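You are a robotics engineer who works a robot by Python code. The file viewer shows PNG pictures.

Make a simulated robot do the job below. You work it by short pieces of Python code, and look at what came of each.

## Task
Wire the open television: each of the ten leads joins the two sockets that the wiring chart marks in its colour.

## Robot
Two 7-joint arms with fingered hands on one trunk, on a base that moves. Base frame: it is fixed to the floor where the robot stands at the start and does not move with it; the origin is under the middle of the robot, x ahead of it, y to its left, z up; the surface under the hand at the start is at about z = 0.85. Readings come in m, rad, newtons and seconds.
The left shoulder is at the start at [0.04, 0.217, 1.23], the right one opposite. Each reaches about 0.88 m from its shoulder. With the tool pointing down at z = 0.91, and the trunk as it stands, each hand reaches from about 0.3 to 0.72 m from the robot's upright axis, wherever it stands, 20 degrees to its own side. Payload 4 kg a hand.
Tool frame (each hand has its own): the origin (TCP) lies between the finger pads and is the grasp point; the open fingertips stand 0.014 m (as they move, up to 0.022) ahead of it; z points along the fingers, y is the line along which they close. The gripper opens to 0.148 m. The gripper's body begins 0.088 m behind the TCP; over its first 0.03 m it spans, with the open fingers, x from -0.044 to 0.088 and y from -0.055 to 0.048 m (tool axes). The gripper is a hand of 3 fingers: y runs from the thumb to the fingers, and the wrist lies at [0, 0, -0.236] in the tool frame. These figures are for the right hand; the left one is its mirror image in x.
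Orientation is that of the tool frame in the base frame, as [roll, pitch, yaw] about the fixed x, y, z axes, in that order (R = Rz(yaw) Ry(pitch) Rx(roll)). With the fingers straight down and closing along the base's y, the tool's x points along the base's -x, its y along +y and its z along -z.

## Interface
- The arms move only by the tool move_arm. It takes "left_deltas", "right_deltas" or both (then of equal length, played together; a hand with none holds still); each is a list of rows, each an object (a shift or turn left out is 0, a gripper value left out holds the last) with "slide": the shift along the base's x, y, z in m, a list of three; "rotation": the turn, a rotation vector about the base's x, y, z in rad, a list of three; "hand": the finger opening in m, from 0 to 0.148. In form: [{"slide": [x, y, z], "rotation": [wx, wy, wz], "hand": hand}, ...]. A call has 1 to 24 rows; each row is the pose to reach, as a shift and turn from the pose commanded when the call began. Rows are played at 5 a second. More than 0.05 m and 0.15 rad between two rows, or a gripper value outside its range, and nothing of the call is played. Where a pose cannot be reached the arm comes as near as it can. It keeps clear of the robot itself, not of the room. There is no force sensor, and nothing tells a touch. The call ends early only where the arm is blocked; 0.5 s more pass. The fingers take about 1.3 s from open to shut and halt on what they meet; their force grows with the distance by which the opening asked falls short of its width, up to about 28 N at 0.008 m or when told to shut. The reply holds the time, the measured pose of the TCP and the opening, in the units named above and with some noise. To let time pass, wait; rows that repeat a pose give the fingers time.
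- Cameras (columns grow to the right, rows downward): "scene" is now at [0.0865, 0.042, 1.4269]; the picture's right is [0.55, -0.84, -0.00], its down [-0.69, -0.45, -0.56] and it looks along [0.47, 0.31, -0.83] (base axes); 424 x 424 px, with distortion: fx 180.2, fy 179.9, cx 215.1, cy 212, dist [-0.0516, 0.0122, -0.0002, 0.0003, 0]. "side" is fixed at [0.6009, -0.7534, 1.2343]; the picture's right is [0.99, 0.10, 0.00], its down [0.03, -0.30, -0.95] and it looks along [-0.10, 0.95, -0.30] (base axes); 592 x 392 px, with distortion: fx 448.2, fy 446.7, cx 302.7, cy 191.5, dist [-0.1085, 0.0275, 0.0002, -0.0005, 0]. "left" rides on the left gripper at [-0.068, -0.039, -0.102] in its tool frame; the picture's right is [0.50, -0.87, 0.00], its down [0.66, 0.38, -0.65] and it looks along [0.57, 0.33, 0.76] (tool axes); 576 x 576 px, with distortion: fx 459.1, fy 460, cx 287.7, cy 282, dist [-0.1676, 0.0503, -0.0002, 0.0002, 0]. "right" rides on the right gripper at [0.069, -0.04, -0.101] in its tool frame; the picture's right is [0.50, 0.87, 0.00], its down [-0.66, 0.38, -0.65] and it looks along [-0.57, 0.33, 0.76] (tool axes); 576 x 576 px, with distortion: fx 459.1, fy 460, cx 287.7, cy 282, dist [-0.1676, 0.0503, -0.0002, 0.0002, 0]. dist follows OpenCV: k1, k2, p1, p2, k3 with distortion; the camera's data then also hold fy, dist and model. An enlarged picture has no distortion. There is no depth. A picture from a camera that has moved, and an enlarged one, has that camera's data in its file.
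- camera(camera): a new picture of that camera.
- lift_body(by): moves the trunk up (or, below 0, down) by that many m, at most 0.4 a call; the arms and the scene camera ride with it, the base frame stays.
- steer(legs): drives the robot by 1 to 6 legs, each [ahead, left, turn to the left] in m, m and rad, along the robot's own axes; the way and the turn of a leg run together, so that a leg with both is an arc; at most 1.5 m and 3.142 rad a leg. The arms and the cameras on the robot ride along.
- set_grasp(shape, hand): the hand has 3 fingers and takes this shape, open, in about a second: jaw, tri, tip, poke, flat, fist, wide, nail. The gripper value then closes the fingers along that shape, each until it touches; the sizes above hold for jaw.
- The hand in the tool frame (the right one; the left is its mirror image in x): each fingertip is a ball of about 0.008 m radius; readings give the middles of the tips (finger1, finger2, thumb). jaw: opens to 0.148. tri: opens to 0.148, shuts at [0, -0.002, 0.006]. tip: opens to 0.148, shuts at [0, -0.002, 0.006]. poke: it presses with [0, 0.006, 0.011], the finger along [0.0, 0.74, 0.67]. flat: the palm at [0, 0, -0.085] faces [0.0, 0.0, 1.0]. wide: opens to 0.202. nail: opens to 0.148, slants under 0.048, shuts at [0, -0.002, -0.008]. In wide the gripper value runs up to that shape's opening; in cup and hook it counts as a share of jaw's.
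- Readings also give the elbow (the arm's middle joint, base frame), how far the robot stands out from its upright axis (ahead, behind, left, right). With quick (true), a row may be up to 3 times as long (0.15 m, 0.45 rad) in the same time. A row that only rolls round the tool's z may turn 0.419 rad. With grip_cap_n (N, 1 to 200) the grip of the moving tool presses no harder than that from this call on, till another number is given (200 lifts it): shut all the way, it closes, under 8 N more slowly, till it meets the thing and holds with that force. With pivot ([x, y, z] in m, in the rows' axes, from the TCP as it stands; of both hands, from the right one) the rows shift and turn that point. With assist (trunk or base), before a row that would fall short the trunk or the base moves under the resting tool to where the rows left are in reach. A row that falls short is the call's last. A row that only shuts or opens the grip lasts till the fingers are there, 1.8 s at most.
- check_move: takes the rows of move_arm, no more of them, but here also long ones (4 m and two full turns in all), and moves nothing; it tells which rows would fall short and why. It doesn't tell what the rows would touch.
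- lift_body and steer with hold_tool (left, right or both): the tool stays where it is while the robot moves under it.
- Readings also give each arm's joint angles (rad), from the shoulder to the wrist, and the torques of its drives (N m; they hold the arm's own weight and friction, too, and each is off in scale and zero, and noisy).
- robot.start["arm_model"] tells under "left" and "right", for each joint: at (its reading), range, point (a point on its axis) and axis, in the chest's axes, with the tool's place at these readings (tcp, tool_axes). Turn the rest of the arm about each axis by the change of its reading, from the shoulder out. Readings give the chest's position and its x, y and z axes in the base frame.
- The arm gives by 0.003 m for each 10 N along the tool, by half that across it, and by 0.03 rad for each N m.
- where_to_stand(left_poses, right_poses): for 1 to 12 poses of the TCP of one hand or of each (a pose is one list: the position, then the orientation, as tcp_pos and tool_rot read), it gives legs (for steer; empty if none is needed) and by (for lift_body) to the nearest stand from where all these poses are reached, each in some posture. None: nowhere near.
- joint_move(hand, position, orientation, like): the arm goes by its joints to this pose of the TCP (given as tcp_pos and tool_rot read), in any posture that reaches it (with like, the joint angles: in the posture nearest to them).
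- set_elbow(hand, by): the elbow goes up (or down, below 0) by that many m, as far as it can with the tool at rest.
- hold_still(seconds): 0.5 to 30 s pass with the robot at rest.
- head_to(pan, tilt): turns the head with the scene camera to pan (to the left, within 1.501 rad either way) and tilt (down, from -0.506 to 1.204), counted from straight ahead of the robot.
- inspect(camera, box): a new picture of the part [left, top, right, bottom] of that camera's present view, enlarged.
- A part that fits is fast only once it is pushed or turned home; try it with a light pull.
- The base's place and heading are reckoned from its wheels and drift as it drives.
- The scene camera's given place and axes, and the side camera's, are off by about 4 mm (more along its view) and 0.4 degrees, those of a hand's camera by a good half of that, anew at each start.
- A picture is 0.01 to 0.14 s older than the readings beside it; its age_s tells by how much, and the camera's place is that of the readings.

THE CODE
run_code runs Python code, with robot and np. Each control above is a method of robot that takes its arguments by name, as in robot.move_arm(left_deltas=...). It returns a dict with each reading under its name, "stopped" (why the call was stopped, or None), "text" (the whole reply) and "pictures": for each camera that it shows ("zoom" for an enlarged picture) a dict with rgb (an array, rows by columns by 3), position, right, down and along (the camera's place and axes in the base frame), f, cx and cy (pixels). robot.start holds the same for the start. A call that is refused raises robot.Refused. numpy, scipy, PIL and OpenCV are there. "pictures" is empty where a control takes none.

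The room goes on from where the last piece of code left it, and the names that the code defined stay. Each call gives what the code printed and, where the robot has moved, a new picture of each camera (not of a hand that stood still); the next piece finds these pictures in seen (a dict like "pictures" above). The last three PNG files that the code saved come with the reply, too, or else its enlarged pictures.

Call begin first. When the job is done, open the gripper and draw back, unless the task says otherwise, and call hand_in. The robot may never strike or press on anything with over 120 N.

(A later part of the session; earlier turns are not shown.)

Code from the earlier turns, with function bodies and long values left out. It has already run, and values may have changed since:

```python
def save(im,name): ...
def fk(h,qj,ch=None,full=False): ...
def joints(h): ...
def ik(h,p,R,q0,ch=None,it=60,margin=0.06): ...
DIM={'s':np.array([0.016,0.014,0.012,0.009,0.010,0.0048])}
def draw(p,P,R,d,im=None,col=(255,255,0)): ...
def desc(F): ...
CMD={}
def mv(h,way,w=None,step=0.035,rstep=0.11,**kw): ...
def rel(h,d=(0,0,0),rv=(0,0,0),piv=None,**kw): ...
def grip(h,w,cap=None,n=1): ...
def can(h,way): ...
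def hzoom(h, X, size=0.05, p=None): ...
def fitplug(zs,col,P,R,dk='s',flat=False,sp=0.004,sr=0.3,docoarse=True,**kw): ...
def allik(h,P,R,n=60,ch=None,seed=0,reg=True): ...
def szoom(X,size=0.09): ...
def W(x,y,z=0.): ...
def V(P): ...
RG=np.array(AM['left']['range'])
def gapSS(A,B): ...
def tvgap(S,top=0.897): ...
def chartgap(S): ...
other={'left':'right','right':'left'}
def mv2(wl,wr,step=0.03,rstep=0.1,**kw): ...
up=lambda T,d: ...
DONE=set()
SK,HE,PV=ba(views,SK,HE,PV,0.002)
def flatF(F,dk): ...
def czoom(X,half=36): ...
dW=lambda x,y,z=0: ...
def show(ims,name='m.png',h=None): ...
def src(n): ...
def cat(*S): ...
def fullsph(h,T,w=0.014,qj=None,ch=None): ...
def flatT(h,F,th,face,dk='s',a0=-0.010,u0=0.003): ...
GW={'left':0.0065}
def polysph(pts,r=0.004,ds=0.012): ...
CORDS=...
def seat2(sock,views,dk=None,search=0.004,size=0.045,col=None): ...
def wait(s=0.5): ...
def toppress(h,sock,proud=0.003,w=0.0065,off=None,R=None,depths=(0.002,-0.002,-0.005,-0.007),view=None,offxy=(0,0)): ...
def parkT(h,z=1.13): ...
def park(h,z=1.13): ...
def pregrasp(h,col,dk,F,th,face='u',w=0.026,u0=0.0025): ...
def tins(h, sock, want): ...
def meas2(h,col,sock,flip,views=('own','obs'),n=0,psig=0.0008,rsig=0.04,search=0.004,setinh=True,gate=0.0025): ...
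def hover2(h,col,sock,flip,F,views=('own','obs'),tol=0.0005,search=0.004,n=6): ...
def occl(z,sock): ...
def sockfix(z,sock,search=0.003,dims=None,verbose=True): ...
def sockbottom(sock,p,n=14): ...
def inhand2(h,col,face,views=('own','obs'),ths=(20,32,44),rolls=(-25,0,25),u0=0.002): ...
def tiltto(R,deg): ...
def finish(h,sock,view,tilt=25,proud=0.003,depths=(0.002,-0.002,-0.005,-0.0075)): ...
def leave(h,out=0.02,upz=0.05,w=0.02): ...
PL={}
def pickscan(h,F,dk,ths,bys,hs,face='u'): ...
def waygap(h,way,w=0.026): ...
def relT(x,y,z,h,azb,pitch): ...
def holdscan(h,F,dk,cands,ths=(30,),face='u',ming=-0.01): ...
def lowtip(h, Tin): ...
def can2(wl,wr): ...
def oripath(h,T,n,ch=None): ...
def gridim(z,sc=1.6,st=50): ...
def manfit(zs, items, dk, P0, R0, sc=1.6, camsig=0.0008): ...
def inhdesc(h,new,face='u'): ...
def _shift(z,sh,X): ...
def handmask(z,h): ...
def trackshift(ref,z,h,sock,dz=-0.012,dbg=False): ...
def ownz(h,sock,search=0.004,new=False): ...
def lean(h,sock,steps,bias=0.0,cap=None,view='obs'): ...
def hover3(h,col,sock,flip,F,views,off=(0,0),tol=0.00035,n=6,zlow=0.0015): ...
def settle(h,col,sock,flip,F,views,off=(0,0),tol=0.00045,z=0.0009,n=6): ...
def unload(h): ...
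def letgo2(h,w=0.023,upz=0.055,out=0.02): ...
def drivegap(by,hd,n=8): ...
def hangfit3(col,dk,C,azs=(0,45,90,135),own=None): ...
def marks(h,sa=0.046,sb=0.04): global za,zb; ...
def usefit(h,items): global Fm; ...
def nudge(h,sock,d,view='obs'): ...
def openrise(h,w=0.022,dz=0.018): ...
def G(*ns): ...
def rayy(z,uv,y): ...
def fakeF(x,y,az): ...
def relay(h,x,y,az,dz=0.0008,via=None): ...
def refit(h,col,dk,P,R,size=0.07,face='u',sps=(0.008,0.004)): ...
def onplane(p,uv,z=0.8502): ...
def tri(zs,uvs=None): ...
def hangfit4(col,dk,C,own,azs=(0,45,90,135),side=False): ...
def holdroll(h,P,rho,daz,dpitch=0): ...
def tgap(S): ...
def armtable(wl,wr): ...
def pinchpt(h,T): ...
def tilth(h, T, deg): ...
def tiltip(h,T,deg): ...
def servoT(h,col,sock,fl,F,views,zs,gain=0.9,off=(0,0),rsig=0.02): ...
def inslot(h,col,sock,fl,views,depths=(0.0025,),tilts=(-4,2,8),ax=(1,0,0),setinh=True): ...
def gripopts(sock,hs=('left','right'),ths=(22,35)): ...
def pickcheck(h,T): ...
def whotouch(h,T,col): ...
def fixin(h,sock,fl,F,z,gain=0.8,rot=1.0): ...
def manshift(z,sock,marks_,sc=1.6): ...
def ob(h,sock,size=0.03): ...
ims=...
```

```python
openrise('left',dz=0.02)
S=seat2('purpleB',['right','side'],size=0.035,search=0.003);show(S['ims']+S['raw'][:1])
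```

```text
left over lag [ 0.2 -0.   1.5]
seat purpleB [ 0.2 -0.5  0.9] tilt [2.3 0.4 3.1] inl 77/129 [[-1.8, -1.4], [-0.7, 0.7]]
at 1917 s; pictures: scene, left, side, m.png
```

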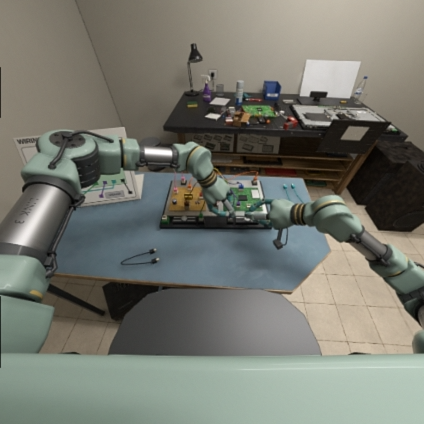

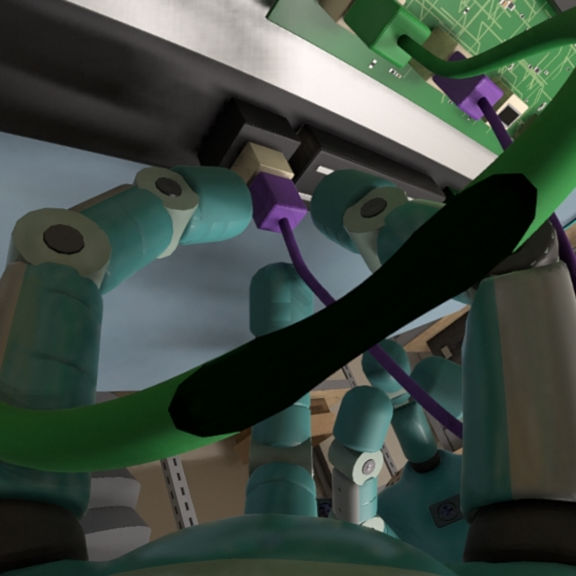

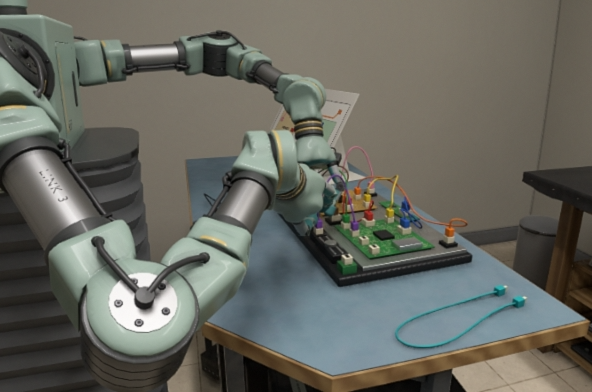

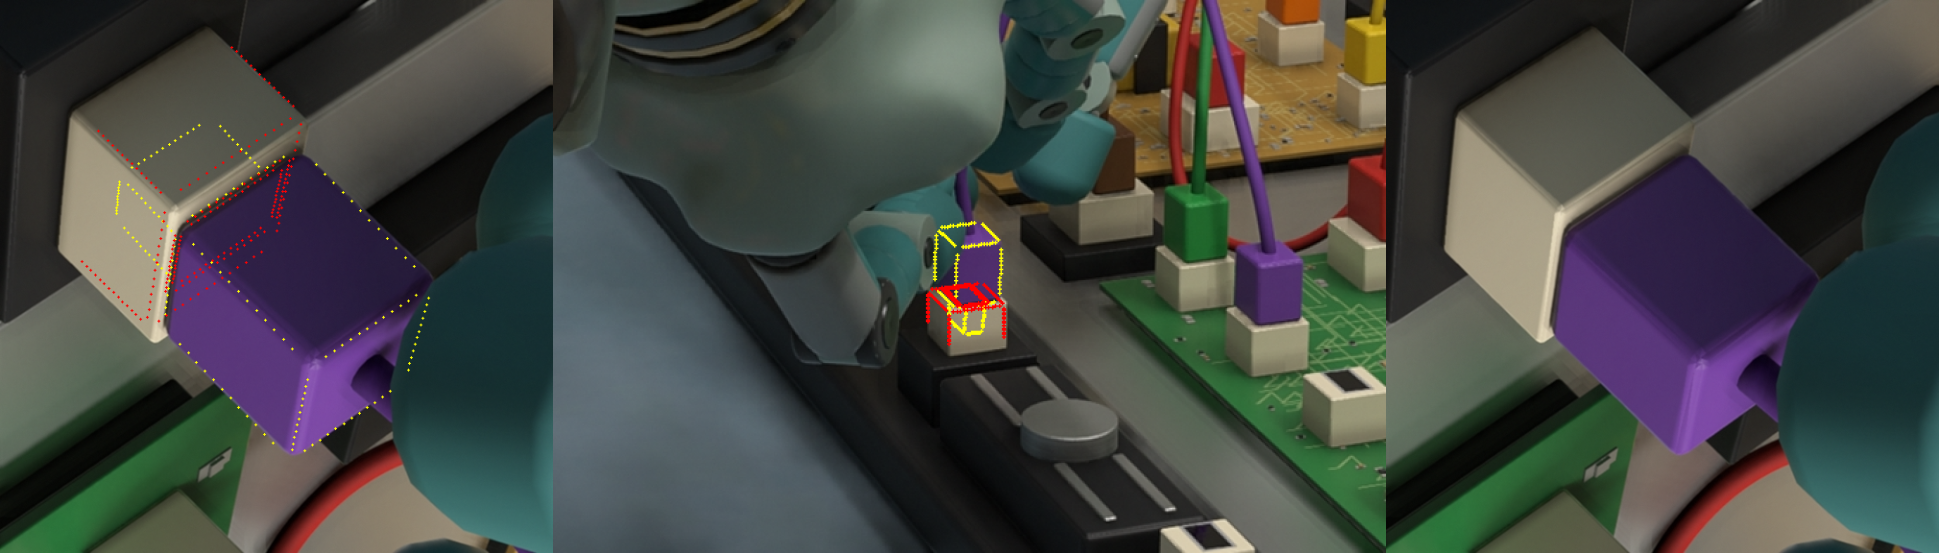

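```python
R14=tiltto(CMD['left'][1],14)
print(can('left',[(CMD['left'][0]+[0,0,0.003],R14)]));waygap('left',[(CMD['left'][0]+[0,0,0.003],R14)],0.02)
ims=toppress('left','purpleB',proud=0.001,R=R14,view='right',depths=(0.002,-0.001,-0.004,-0.006))
show(ims)
```

```text
(True, 'every row is in reach')
chart 0.313 table 0.142 other 0.032 [ 1.74  0.12 -2.06  1.34 -1.43  1.12  0.27]
tilt 14 off -1.9
cmd 2.0 at 6.0 lat [-1.2  1.6]
left at [0.5432 0.0795 0.9295] err mm [-1.  -0.2  6. ] deg [ 0.3 -0.3  0.3] w 0.0073
cmd -1.0 at 4.7 lat [-1.9  0.2]
cmd -4.0 at -0.5 lat [-1.7 -0.6]
cmd -6.0 at -0.8 lat [-1.4 -1. ]
at 1933 s; pictures: scene, left, side, m.png
```

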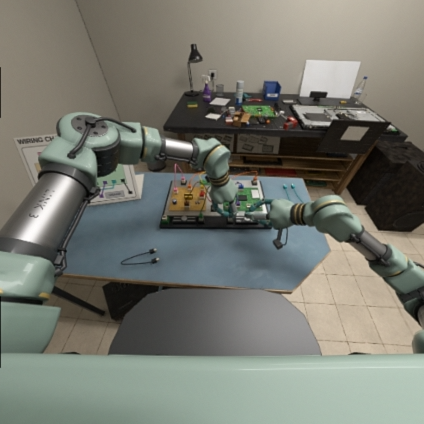

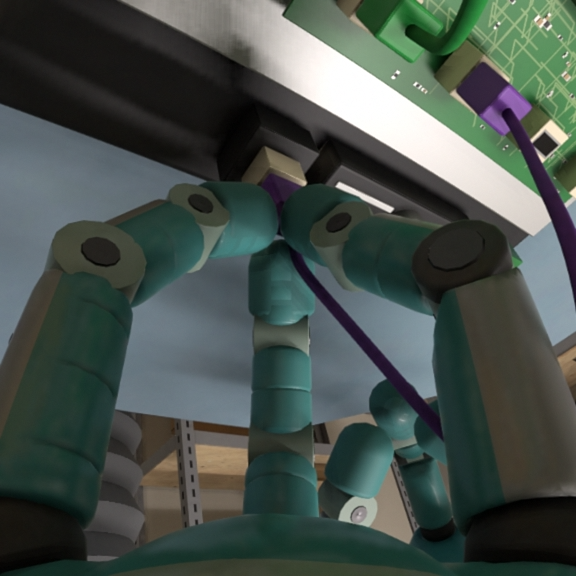

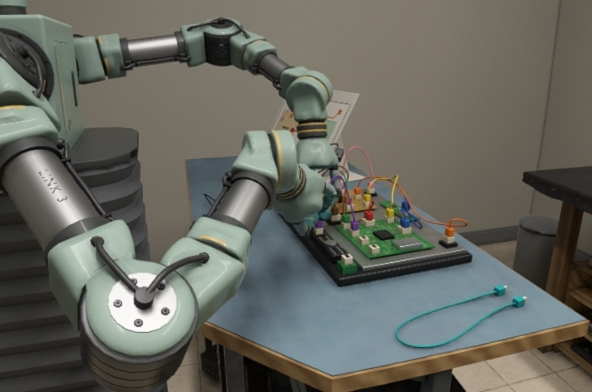

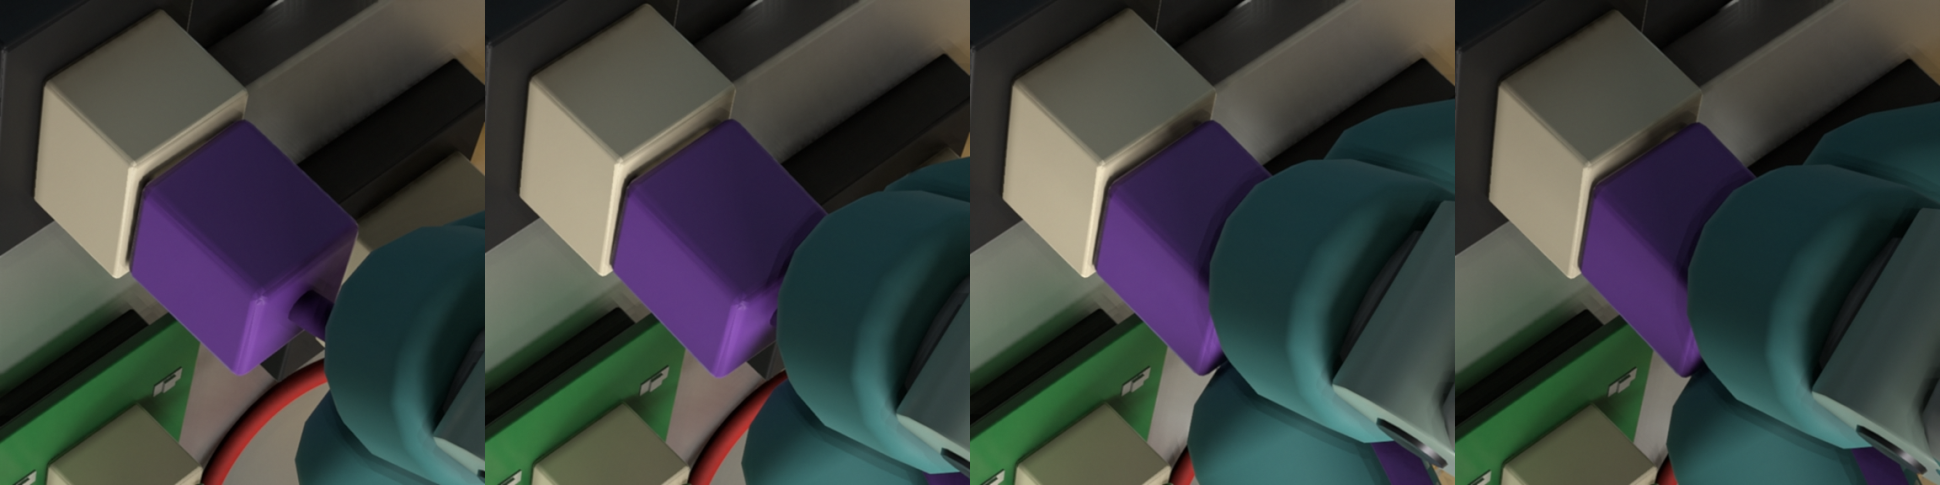

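```python
unload('left');rel('left',(0,0,0.0015),verbose=False);grip('left',0.022,cap=6);wait(1.2)
P0,R0=CMD['left'];mv('left',[(P0+dW(0,0.002,0.015),R0),(P0+dW(-0.005,0.008,0.04),R0)],step=0.008,verbose=False);wait(0.5)
S=seat2('purpleB',['right','side'],size=0.035,search=0.003);show(S['ims']+S['raw'][:1]);save(szoom(W(0.58,-0.1,0.96),0.15)['rgb'],'a.png')
```

```text
seat purpleB [ 0.3 -0.2  0.7] tilt [2.7 0.2 2.6] inl 91/147 [[-1.9, -1.4], [-0.7, 0.3]]
at 1940 s; pictures: scene, left, side, m.png, a.png
```

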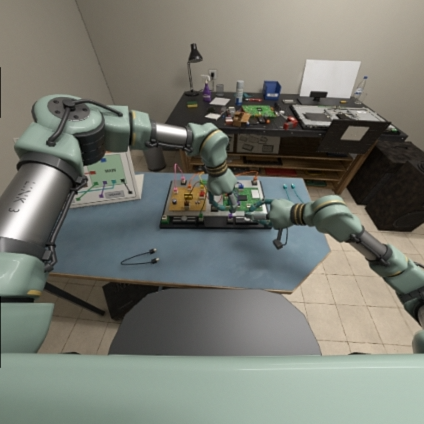

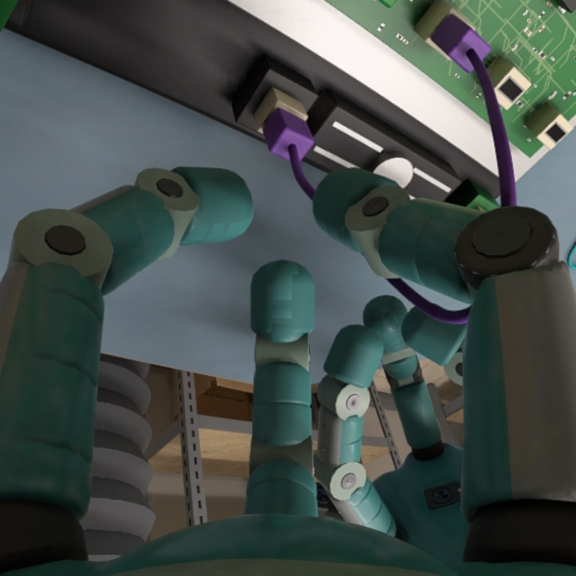

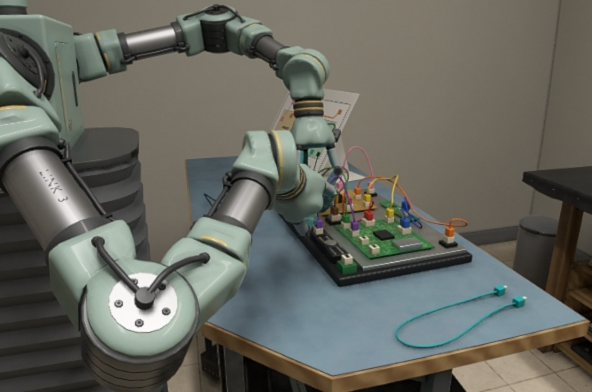

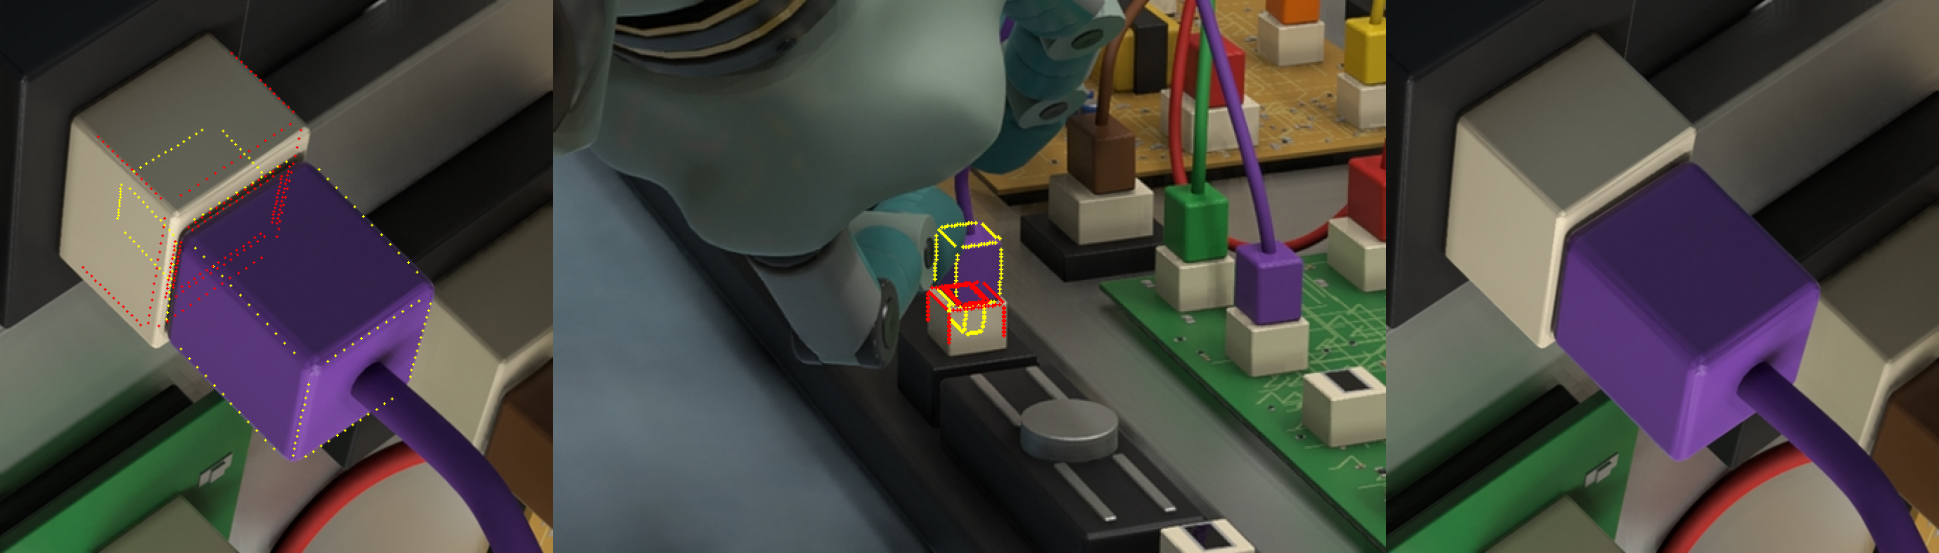

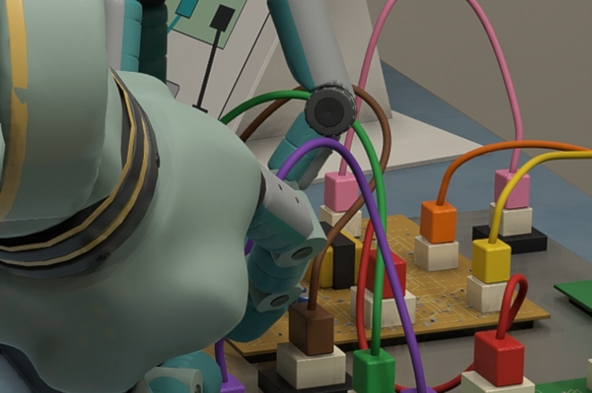

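```python
DONE.add('purpleB')
P0,R0=CMD['left'];mv('left',[(P0+dW(-0.003,0.0,0.03),R0),(P0+dW(-0.015,0.01,0.07),R0)],step=0.01,verbose=False)
mv2([(CMD['left'][0]+dW(-0.03,0.08,0.05),CMD['left'][1])],[(CMD['right'][0]+dW(-0.01,-0.05,0.10),CMD['right'][1])],verbose=False)
print(park('left'),park('right'),joints('right').round(2),joints('left').round(2))
z1=szoom(W(0.58,-0.15,0.93),0.2);z2=czoom(W(0.55,-0.15,0.9),50)
save(z1['rgb'],'a.png');save(z2['rgb'],'b.png')
ims=[]
for k,(x,y,az) in {'teal1':(.745,-.44,10),'teal2':(.753,-.475,10)}.items():
    F0=fakeF(x,y,az);zs=[czoom(F0['P'],36),szoom(F0['P'],0.08)]
    F=fitplug(zs,'teal',F0['P'],F0['R'],'s',flat=True,sp=0.008);print(desc(F),V(F['P']));ims+=F['ims'];PL[k]=flatF(F,'s')
show(ims)
```

```text
True True [ 1.4   0.97 -0.8   2.14  2.55 -2.28 -0.97] [ 2.44  1.01 -2.18  2.13 -1.55  1.35  0.77]
P [ 0.8687 -0.0794  0.8566] az 37.7 el 10.9 u [-0.222 -0.019  0.975] inl 15/26 med 0.090 [ 0.7562 -0.4348  0.8566]
P [ 0.8879 -0.1127  0.8575] az 33.4 el 1.0 u [ 0.016 -0.056  0.998] inl 24/29 med 0.054 [ 0.7598 -0.4731  0.8575]
at 1951 s; pictures: scene, right, left, side, a.png, b.png, m.png
```

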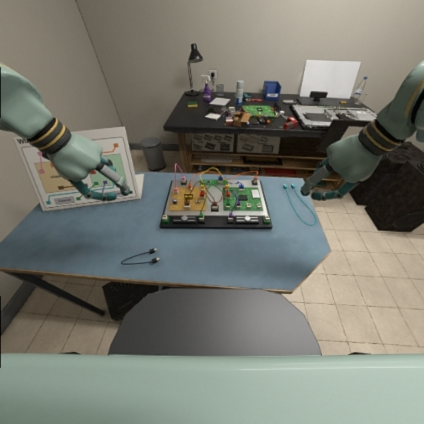

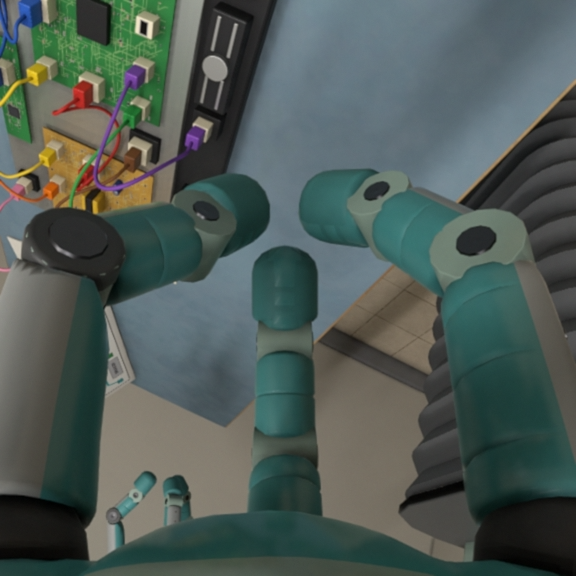

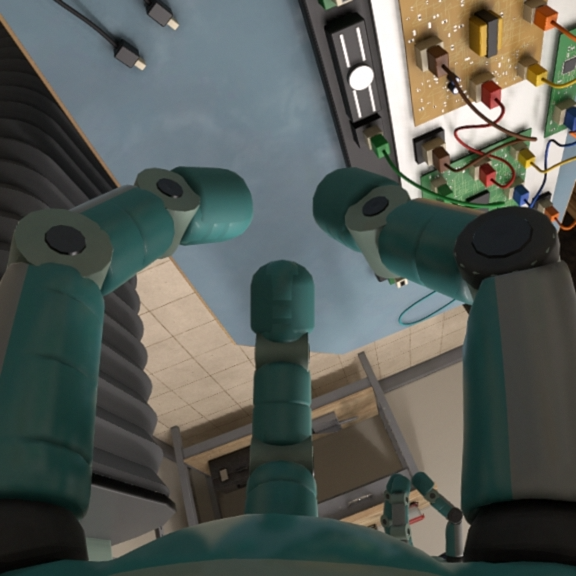

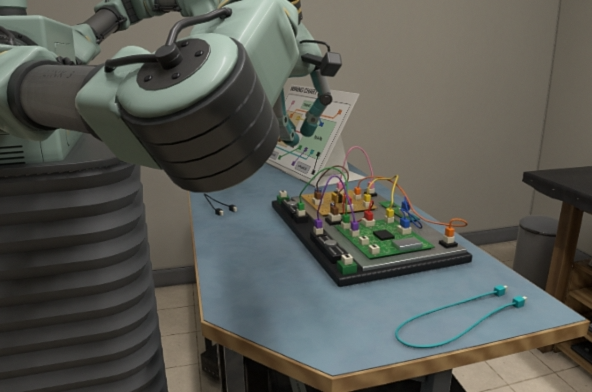

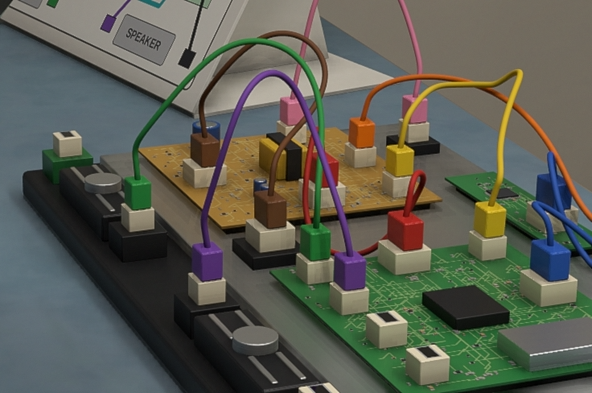

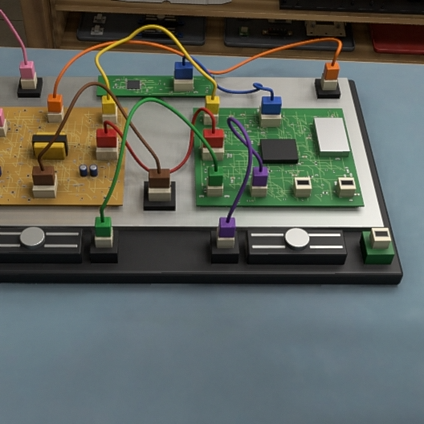

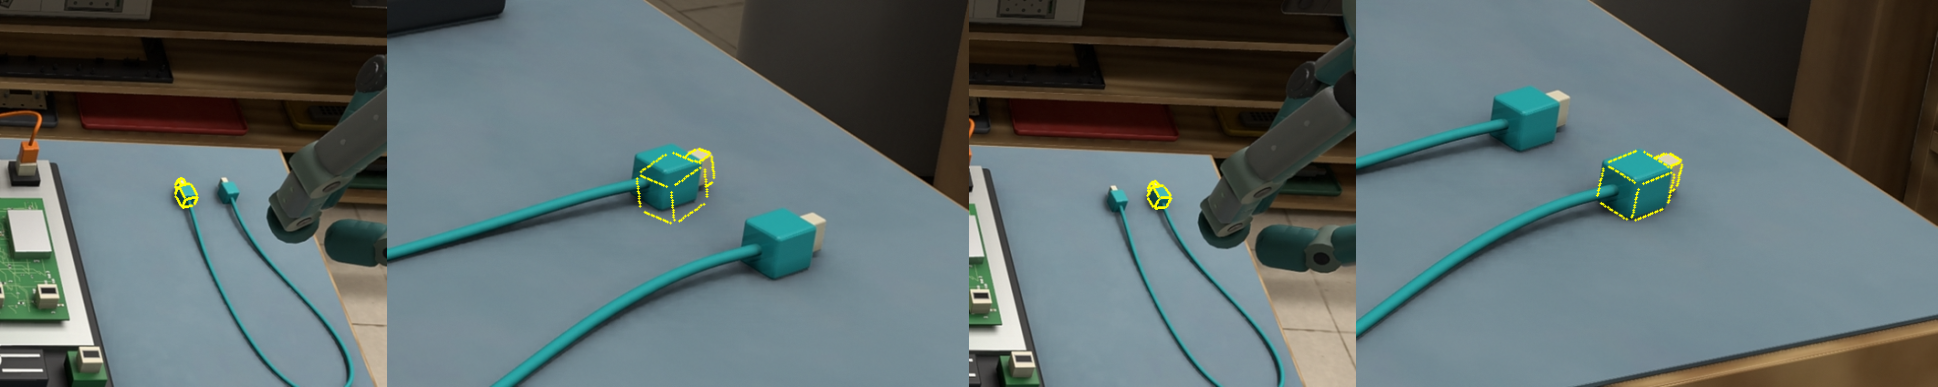

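```python
print(V(tri([z1,z2],[(272,74),(233,119)])))
pts=[[.591,-.195,.913]]+[rayy(z1,uv,y).round(3).tolist() for uv,y in[((330,170),-.185),((298,95),-.172),((272,74),-.165),((238,100),-.163),((210,190),-.165)]]+[[.528,-.16,.913]]
print(pts);CORDS['purple']=polysph(pts,0.004)
gripopts('tealA',('right',));gripopts('tealB')
for k in('teal1','teal2'):
    PL[k]=fakeF(*V(PL[k]['P'])[:2],9);print(k);pickscan('right',PL[k],'s',(33,),(-0.1,-0.25,-0.4),(-15,0,15,30))
```

```text
[ 0.5615 -0.1617  1.0005]
[[0.591, -0.195, 0.913], [0.583, -0.185, 0.955], [0.571, -0.172, 0.991], [0.56, -0.165, 1.001], [0.543, -0.163, 0.989], [0.528, -0.165, 0.944], [0.528, -0.16, 0.913]]
tealA right u 22 [-0.    0.37 -0.93] {} plugs 0.027 reach 0.61
tealA right u 35 [-0.    0.57 -0.82] {} plugs 0.027 reach 0.54
tealA right s 22 [ 0.37  0.   -0.93] {'purple': -0.003} plugs 0.008 reach 0.82
tealA right s 35 [ 0.57  0.   -0.82] {'purple': -0.002} plugs 0.008 reach 0.64
tealB left u 22 [ 0.   -0.37 -0.93] {} plugs 0.074 reach 0.78
tealB left u 35 [ 0.   -0.57 -0.82] {} plugs 0.077 reach 0.88
tealB left s 22 [ 0.37  0.   -0.93] {} plugs 0.068 reach 0.44
tealB left s 35 [ 0.57  0.   -0.82] {} plugs 0.071 reach 0.06
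tealB right u 22 [-0.    0.37 -0.93] {'brown': -0.003} plugs 0.048 reach 0.28
tealB right u 35 [-0.    0.57 -0.82] {'brown': -0.015} plugs 0.043 reach 0.40
tealB right s 22 [ 0.37  0.   -0.93] {} plugs 0.068 reach 0.09
tealB right s 35 [ 0.57  0.   -0.82] {} plugs 0.071 reach 0.11
teal1
right 33 hand-chart 0.594 (-0.10,-15: m0.58 ch0.594 y-0.31) (-0.10,0: m1.08 ch0.594 y-0.33) (-0.10,15: m0.86 ch0.594 y-0.33) (-0.10,30: m0.78 ch0.594 y-0.24) (-0.25,-15: m0.44 ch0.594 y-0.35) (-0.25,0: m0.86 ch0.594 y-0.35) (-0.25,15: m0.70 ch0.594 y-0.35) (-0.25,30: m0.77 ch0.594 y-0.35) (-0.40,0: m0.53 ch0.594 y-0.35) (-0.40,15: m0.59 ch0.594 y-0.35) (-0.40,30: m0.77 ch0.594 y-0.35)
teal2
right 33 hand-chart 0.632 (-0.10,-15: m0.28 ch0.632 y-0.30) (-0.10,0: m0.97 ch0.632 y-0.33) (-0.10,15: m1.06 ch0.632 y-0.33) (-0.10,30: m0.83 ch0.597 y-0.24) (-0.25,-15: m0.48 ch0.632 y-0.39) (-0.25,0: m0.92 ch0.632 y-0.39) (-0.25,15: m0.72 ch0.632 y-0.39) (-0.25,30: m0.77 ch0.632 y-0.39) (-0.40,0: m0.60 ch0.632 y-0.39) (-0.40,15: m0.62 ch0.632 y-0.39) (-0.40,30: m0.78 ch0.632 y-0.39)
at 1951 s; pictures: none, as the robot has not moved
```

```python
F=PL['teal2'];T=flatT('right',F,33,'u','s',u0=0.0024);pickcheck('right',T)
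for sg in (None,):
    for s in allik('right',*T,n=30)[:6]:print(s if not isinstance(s,tuple) else [np.round(x,2) for x in s])
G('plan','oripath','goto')
```

```text
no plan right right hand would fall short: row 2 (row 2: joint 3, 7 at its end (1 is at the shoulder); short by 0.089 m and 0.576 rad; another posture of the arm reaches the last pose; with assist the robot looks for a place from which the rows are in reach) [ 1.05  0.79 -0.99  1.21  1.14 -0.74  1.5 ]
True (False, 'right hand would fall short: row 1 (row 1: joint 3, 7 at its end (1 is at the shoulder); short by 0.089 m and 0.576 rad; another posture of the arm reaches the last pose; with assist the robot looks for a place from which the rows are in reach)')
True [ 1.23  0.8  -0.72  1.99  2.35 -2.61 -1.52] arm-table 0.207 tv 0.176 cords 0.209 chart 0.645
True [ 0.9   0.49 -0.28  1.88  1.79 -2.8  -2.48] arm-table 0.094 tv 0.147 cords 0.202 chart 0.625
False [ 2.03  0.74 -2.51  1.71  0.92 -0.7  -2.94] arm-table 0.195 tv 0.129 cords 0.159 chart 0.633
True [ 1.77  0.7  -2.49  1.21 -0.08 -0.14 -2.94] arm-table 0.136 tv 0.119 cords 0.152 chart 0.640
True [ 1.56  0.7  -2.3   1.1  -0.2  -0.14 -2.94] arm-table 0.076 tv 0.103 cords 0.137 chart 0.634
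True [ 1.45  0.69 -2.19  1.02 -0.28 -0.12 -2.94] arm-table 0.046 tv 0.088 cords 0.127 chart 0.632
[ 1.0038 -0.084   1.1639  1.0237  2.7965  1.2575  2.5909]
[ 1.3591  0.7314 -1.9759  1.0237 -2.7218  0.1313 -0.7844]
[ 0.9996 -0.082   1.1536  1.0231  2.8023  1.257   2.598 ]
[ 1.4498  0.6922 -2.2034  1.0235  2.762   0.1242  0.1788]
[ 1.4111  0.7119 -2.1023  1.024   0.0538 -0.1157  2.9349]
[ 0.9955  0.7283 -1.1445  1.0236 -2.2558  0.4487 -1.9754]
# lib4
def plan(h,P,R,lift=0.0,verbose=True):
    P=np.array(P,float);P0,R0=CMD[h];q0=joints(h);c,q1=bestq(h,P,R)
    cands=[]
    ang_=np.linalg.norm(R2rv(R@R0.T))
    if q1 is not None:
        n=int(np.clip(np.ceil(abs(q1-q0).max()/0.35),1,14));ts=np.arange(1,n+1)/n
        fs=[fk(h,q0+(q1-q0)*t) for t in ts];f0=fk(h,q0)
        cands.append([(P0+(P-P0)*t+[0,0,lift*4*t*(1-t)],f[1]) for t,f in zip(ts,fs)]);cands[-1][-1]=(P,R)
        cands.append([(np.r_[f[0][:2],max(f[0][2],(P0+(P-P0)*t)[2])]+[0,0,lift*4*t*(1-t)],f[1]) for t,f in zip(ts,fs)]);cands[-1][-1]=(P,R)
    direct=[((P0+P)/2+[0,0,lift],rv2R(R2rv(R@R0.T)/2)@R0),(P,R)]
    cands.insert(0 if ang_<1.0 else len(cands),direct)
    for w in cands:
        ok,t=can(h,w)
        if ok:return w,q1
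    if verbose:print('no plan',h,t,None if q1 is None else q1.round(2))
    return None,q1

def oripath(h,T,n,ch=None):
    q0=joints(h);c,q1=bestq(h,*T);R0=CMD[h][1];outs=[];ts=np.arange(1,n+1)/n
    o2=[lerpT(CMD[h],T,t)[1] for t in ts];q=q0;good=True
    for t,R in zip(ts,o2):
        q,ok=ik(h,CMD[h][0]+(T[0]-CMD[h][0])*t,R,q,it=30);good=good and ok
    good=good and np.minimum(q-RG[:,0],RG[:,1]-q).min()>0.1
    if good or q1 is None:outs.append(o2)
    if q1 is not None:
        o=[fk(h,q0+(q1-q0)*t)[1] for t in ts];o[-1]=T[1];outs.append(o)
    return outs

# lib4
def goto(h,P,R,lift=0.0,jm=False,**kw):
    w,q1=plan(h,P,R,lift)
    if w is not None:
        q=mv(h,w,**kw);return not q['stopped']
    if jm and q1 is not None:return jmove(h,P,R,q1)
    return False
at 1951 s; pictures: scene, side
```

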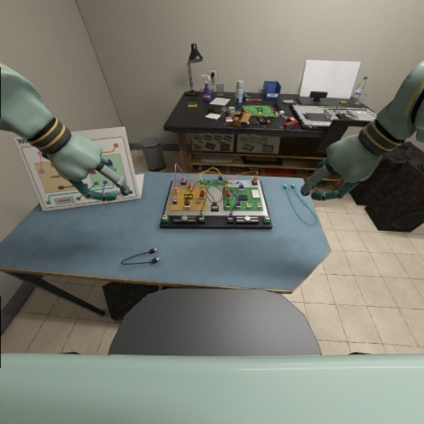

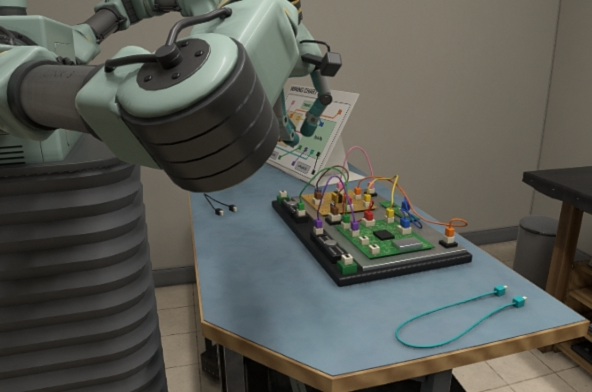

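```python
def jway(h,T,q1,n=8,zmin=None):
    q0=joints(h);P0=CMD[h][0];w=[]
    for t in np.arange(1,n+1)/n:
        f=fk(h,q0+(q1-q0)*t);P=P0+(T[0]-P0)*t;w.append((P,f[1]))
    w[-1]=T;return w
def checkway(h,w,wd=0.026):
    q=joints(h);Cd=cat(*CORDS.values());B=fullsph(other[h],CMD[other[h]]);g=[]
    for Tt in w:
        q,ok=ik(h,*Tt,q,it=30);A=fullsph(h,Tt,wd,q);g.append([tgap((A[0][27:],A[1][27:])),tvgap(A),gapSS(A,Cd),chartgap(A),gapSS(A,B),np.minimum(q-RG[:,0],RG[:,1]-q).min(),abs(q[5]),ok])
    g=np.array(g,float);print('table %.3f tv %.3f cords %.3f chart %.3f other %.3f margin %.2f j6 %.2f ok %d'%tuple(g.min(0)),q.round(2));return g.min(0)
def runway(h,w,k=3,**kw):
    for i in range(0,len(w),k):
        ok,t=can(h,w[i:i+k])
        if not ok:print('stop',i,t);return False
        mv(h,w[i:i+k],verbose=False,**kw)
    return True
Tp=up(T,0.16);q1,ok=ik('right',*Tp,np.array([1.05,0.79,-0.99,1.21,1.14,-0.74,1.5]));print(ok,q1.round(2))
w=jway('right',Tp,q1);g=checkway('right',w+[up(T,0.09),up(T,0.03),T])
```

```text
True [ 1.16  0.82 -0.98  1.28  1.23 -0.9   1.55]
table 0.046 tv 0.088 cords 0.127 chart 0.632 other 0.396 margin 0.48 j6 0.64 ok 1 [ 0.84  0.63 -0.71  1.02  1.09 -0.64  1.19]
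at 1951 s; pictures: none, as the robot has not moved
```

```python
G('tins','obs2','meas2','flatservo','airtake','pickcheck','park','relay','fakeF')
print(V(CMD['left'][0]),V(CMD['right'][0]),joints('right'),joints('left'))
print([V(t[0]).round(3) for t in w])
```

```text
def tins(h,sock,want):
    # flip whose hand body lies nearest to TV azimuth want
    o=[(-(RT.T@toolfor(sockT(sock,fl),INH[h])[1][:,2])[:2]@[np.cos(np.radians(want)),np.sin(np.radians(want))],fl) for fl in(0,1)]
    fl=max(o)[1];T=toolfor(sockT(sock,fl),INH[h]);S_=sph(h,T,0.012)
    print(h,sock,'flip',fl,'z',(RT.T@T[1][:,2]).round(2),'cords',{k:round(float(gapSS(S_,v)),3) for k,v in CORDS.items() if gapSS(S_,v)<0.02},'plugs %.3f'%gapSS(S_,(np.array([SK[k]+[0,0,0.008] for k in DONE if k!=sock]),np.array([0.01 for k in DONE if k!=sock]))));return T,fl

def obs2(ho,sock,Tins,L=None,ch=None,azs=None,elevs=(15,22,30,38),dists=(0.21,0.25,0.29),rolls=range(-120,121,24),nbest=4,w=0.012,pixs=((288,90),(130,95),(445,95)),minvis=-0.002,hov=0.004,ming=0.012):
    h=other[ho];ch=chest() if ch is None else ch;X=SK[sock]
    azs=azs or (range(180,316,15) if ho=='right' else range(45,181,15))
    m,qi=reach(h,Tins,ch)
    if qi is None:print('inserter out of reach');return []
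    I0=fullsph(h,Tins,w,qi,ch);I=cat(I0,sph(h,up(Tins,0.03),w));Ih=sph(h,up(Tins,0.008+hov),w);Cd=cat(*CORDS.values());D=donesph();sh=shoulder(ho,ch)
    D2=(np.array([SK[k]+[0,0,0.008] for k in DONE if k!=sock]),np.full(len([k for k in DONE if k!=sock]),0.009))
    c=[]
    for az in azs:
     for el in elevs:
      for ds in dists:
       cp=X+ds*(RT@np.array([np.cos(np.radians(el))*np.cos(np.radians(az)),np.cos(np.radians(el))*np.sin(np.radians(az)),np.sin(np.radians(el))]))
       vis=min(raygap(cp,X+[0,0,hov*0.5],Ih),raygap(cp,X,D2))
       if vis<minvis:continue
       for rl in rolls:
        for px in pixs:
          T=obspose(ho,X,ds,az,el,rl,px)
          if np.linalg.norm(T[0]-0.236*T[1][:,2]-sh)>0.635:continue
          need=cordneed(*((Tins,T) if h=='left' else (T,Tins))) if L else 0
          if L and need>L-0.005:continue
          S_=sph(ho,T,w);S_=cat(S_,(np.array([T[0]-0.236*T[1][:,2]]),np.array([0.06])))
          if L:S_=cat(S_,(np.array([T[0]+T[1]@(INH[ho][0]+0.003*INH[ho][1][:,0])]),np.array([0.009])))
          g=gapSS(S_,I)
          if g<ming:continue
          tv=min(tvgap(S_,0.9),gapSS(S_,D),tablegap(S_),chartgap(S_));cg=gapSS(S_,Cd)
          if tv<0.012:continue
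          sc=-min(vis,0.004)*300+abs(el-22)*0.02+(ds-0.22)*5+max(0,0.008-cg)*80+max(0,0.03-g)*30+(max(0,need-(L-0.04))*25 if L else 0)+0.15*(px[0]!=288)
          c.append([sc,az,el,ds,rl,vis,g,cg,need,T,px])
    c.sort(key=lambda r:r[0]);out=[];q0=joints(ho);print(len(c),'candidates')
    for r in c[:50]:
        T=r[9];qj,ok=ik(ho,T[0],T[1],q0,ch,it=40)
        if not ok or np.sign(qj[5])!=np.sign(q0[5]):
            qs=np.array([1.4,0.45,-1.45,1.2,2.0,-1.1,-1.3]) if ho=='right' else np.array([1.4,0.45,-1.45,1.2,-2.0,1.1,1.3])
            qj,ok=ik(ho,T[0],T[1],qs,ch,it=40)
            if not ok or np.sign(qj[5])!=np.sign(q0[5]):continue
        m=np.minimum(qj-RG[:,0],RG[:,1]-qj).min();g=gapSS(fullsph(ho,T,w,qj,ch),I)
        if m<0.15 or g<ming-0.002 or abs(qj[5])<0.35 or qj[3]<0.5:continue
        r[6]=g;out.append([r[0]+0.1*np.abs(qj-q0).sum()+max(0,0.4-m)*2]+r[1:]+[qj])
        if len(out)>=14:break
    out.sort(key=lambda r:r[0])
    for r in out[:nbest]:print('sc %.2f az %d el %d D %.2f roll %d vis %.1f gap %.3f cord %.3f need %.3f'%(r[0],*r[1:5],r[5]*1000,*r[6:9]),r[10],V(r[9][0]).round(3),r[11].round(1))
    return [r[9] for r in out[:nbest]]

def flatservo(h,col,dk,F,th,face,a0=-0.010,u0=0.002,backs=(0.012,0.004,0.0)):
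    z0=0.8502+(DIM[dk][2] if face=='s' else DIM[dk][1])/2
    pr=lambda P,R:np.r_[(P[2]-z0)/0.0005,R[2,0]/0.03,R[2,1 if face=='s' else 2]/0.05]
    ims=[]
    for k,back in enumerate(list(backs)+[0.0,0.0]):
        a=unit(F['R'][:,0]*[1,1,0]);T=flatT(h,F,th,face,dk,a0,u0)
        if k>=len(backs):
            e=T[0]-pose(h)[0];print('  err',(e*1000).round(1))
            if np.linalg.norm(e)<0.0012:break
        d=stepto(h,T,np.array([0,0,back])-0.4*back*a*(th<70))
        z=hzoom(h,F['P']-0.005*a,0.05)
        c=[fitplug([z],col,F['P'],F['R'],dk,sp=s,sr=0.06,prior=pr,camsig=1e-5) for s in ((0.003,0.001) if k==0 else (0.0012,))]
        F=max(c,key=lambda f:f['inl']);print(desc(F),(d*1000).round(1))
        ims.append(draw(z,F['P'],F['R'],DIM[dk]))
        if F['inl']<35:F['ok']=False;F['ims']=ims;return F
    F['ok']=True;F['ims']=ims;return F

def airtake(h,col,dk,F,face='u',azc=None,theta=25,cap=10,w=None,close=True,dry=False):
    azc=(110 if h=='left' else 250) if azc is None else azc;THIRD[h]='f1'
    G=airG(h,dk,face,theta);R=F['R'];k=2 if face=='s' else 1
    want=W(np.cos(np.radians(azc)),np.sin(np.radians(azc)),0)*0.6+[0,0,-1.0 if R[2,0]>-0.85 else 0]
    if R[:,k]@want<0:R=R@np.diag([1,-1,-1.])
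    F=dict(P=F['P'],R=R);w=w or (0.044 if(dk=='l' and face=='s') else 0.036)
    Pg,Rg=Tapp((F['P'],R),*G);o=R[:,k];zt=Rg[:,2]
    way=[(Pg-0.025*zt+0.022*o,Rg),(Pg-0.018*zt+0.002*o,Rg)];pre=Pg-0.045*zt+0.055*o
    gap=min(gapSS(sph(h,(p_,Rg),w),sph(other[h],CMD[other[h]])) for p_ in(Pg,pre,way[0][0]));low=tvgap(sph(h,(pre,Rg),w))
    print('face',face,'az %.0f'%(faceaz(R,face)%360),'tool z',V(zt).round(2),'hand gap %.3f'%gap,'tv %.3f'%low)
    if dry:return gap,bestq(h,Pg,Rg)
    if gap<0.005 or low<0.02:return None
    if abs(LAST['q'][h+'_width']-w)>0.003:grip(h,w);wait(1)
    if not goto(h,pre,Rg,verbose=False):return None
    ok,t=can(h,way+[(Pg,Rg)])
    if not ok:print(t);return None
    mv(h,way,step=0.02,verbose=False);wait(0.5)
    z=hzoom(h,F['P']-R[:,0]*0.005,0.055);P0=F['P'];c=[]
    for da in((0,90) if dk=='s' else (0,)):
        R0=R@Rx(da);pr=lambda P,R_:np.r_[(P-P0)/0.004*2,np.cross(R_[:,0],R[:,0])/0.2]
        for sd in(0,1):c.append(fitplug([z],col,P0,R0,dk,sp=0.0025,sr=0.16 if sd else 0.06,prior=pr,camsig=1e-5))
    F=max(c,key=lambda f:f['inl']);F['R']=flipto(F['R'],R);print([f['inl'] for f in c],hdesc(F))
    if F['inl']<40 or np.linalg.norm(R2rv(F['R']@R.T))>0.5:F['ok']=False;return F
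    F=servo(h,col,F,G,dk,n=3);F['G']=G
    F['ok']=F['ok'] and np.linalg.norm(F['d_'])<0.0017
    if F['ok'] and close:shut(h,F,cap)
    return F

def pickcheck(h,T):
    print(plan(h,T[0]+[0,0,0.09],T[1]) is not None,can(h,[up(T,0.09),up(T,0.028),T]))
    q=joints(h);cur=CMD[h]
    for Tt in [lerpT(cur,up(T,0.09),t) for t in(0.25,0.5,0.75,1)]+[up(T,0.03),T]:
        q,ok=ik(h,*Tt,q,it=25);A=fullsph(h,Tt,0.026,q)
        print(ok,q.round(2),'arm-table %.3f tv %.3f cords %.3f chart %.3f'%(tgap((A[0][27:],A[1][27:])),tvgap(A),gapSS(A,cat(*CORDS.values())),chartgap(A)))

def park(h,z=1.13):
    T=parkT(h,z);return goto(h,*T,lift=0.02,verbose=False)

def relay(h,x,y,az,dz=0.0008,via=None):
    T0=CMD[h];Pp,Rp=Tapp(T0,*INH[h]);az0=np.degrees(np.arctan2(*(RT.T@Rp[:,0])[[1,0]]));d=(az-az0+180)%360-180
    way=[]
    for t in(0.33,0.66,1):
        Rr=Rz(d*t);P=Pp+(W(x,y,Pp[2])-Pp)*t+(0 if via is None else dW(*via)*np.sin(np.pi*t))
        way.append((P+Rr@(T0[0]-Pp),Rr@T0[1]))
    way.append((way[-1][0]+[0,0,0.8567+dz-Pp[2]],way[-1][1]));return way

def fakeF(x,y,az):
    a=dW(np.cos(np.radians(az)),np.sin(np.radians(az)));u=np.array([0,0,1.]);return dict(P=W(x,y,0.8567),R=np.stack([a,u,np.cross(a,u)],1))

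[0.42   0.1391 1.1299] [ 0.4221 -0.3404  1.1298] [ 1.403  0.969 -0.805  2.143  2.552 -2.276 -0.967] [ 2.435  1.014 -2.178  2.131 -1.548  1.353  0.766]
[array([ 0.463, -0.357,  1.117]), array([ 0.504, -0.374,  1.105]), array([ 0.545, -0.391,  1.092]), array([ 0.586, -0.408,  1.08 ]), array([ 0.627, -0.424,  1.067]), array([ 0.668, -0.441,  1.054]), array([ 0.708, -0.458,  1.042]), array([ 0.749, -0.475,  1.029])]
at 1951 s; pictures: none, as the robot has not moved
```

```python
print(runway('right',w));grip('right',0.028,cap=10);wait(1.0)
print(joints('right'))
F=PL['teal2'];z=hzoom('right',F['P'],0.2);show([z['rgb']],h=700)
```

```text
True
[ 1.021  0.752 -0.665  1.3    1.196 -1.073  1.473]
at 1961 s; pictures: scene, right, side, m.png
```

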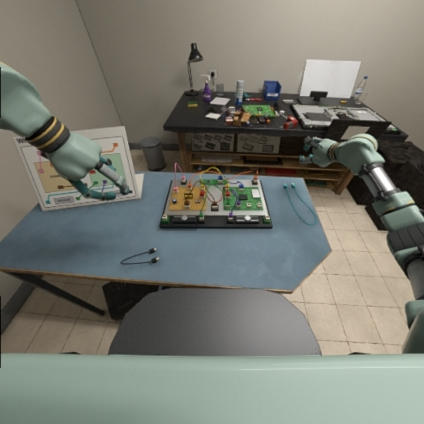

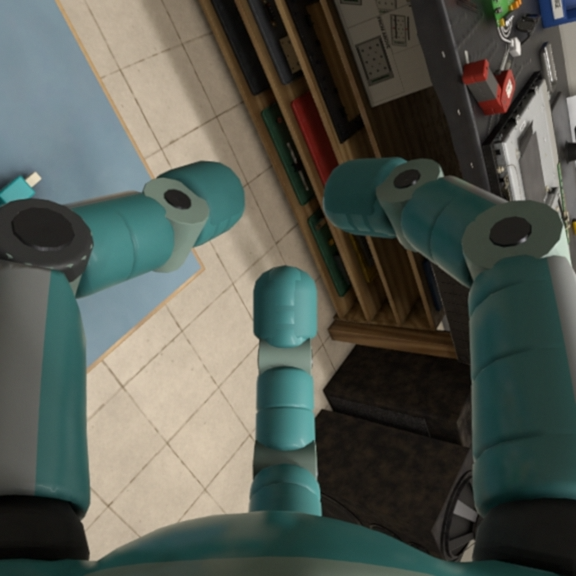

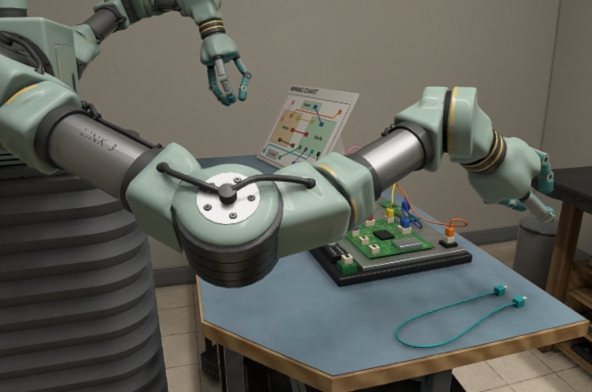

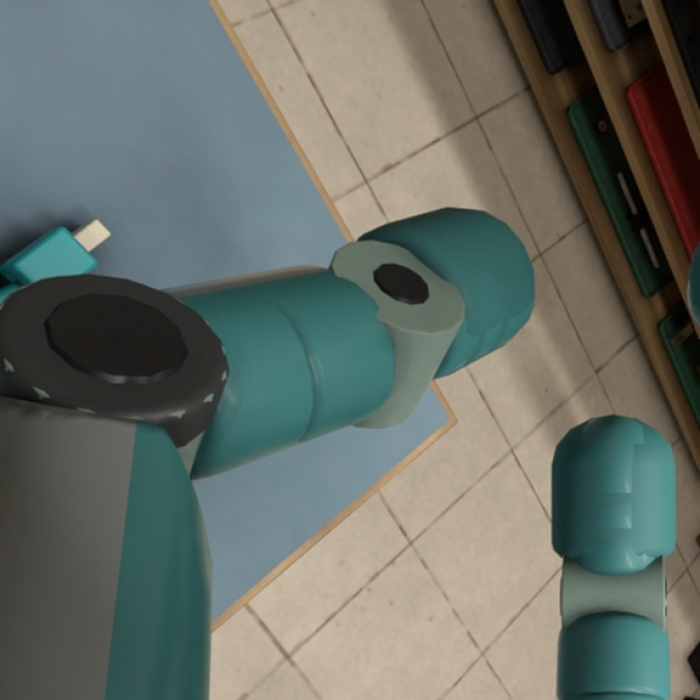

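```python
F=PL['teal2'];T=flatT('right',F,33,'u','s',u0=0.0024);pickcheck('right',T)
zs=szoom((PL['teal1']['P']+PL['teal2']['P'])/2,0.09);zc=czoom((PL['teal1']['P']+PL['teal2']['P'])/2,50)
show([draw(zs,F['P'],F['R'],DIM['s']),draw(zc,F['P'],F['R'],DIM['s'])],h=500)
```

```text
True (True, 'every row is in reach')
True [ 0.99  0.74 -0.67  1.27  1.17 -1.03  1.45] arm-table 0.139 tv 0.151 cords 0.169 chart 0.647
True [ 0.97  0.73 -0.67  1.26  1.15 -0.99  1.43] arm-table 0.131 tv 0.139 cords 0.162 chart 0.644
True [ 0.94  0.72 -0.67  1.24  1.13 -0.94  1.41] arm-table 0.124 tv 0.128 cords 0.156 chart 0.642
True [ 0.92  0.71 -0.67  1.22  1.11 -0.9   1.38] arm-table 0.116 tv 0.119 cords 0.152 chart 0.640
True [ 0.85  0.67 -0.68  1.11  1.08 -0.74  1.27] arm-table 0.076 tv 0.103 cords 0.137 chart 0.634
True [ 0.83  0.64 -0.69  1.04  1.08 -0.66  1.19] arm-table 0.046 tv 0.088 cords 0.127 chart 0.632
at 1961 s; pictures: scene, side, m.png
```

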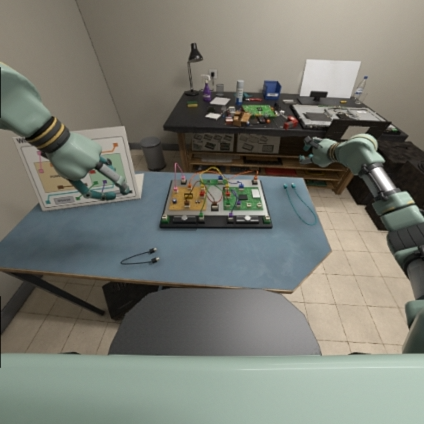

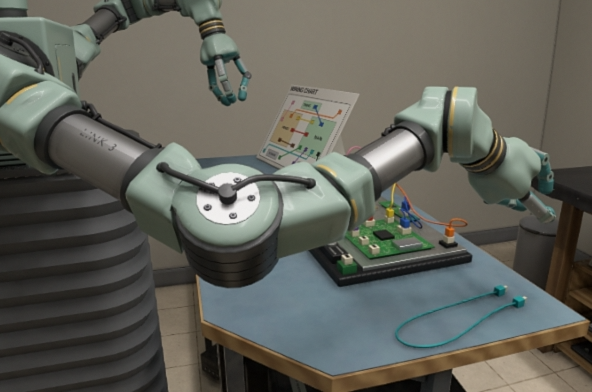

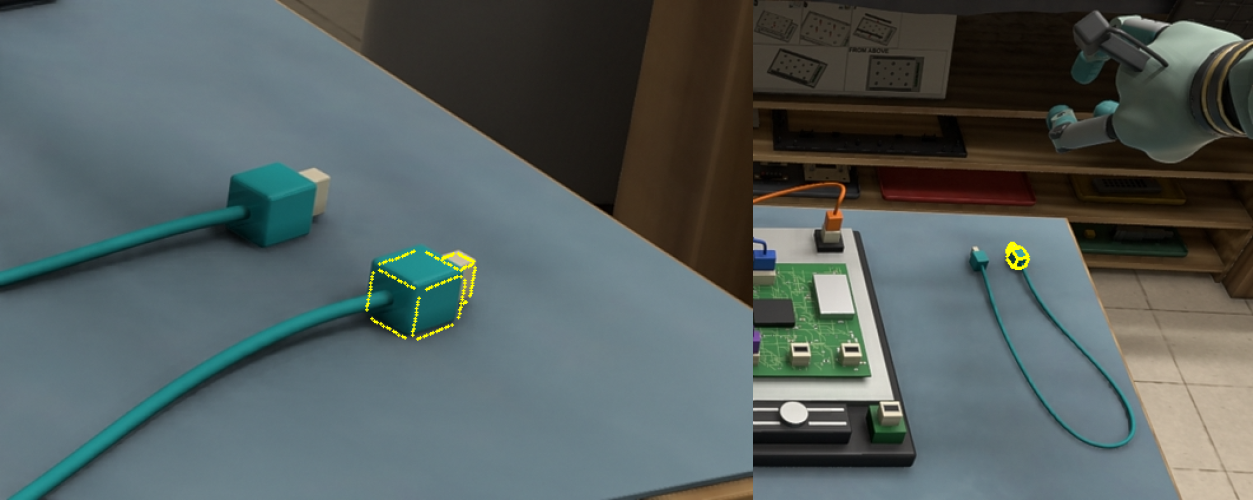

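```python
F0=dict(F);F=pregrasp('right','teal','s',F,33,w=0.028,u0=0.0024);show(F['ims']+[szoom(F0['P'],0.09)['rgb']],h=550)
```

```text
P [ 0.8888 -0.1154  0.8565] az 31.0 el 0.3 u [-0.009  0.005  1.   ] inl 26/27 med 0.036 [ 0.7595 -0.4759  0.8565] [ 0.801  0.707 -0.654  1.199  1.066 -0.763  1.314]
at 1964 s; pictures: scene, right, side, m.png
```

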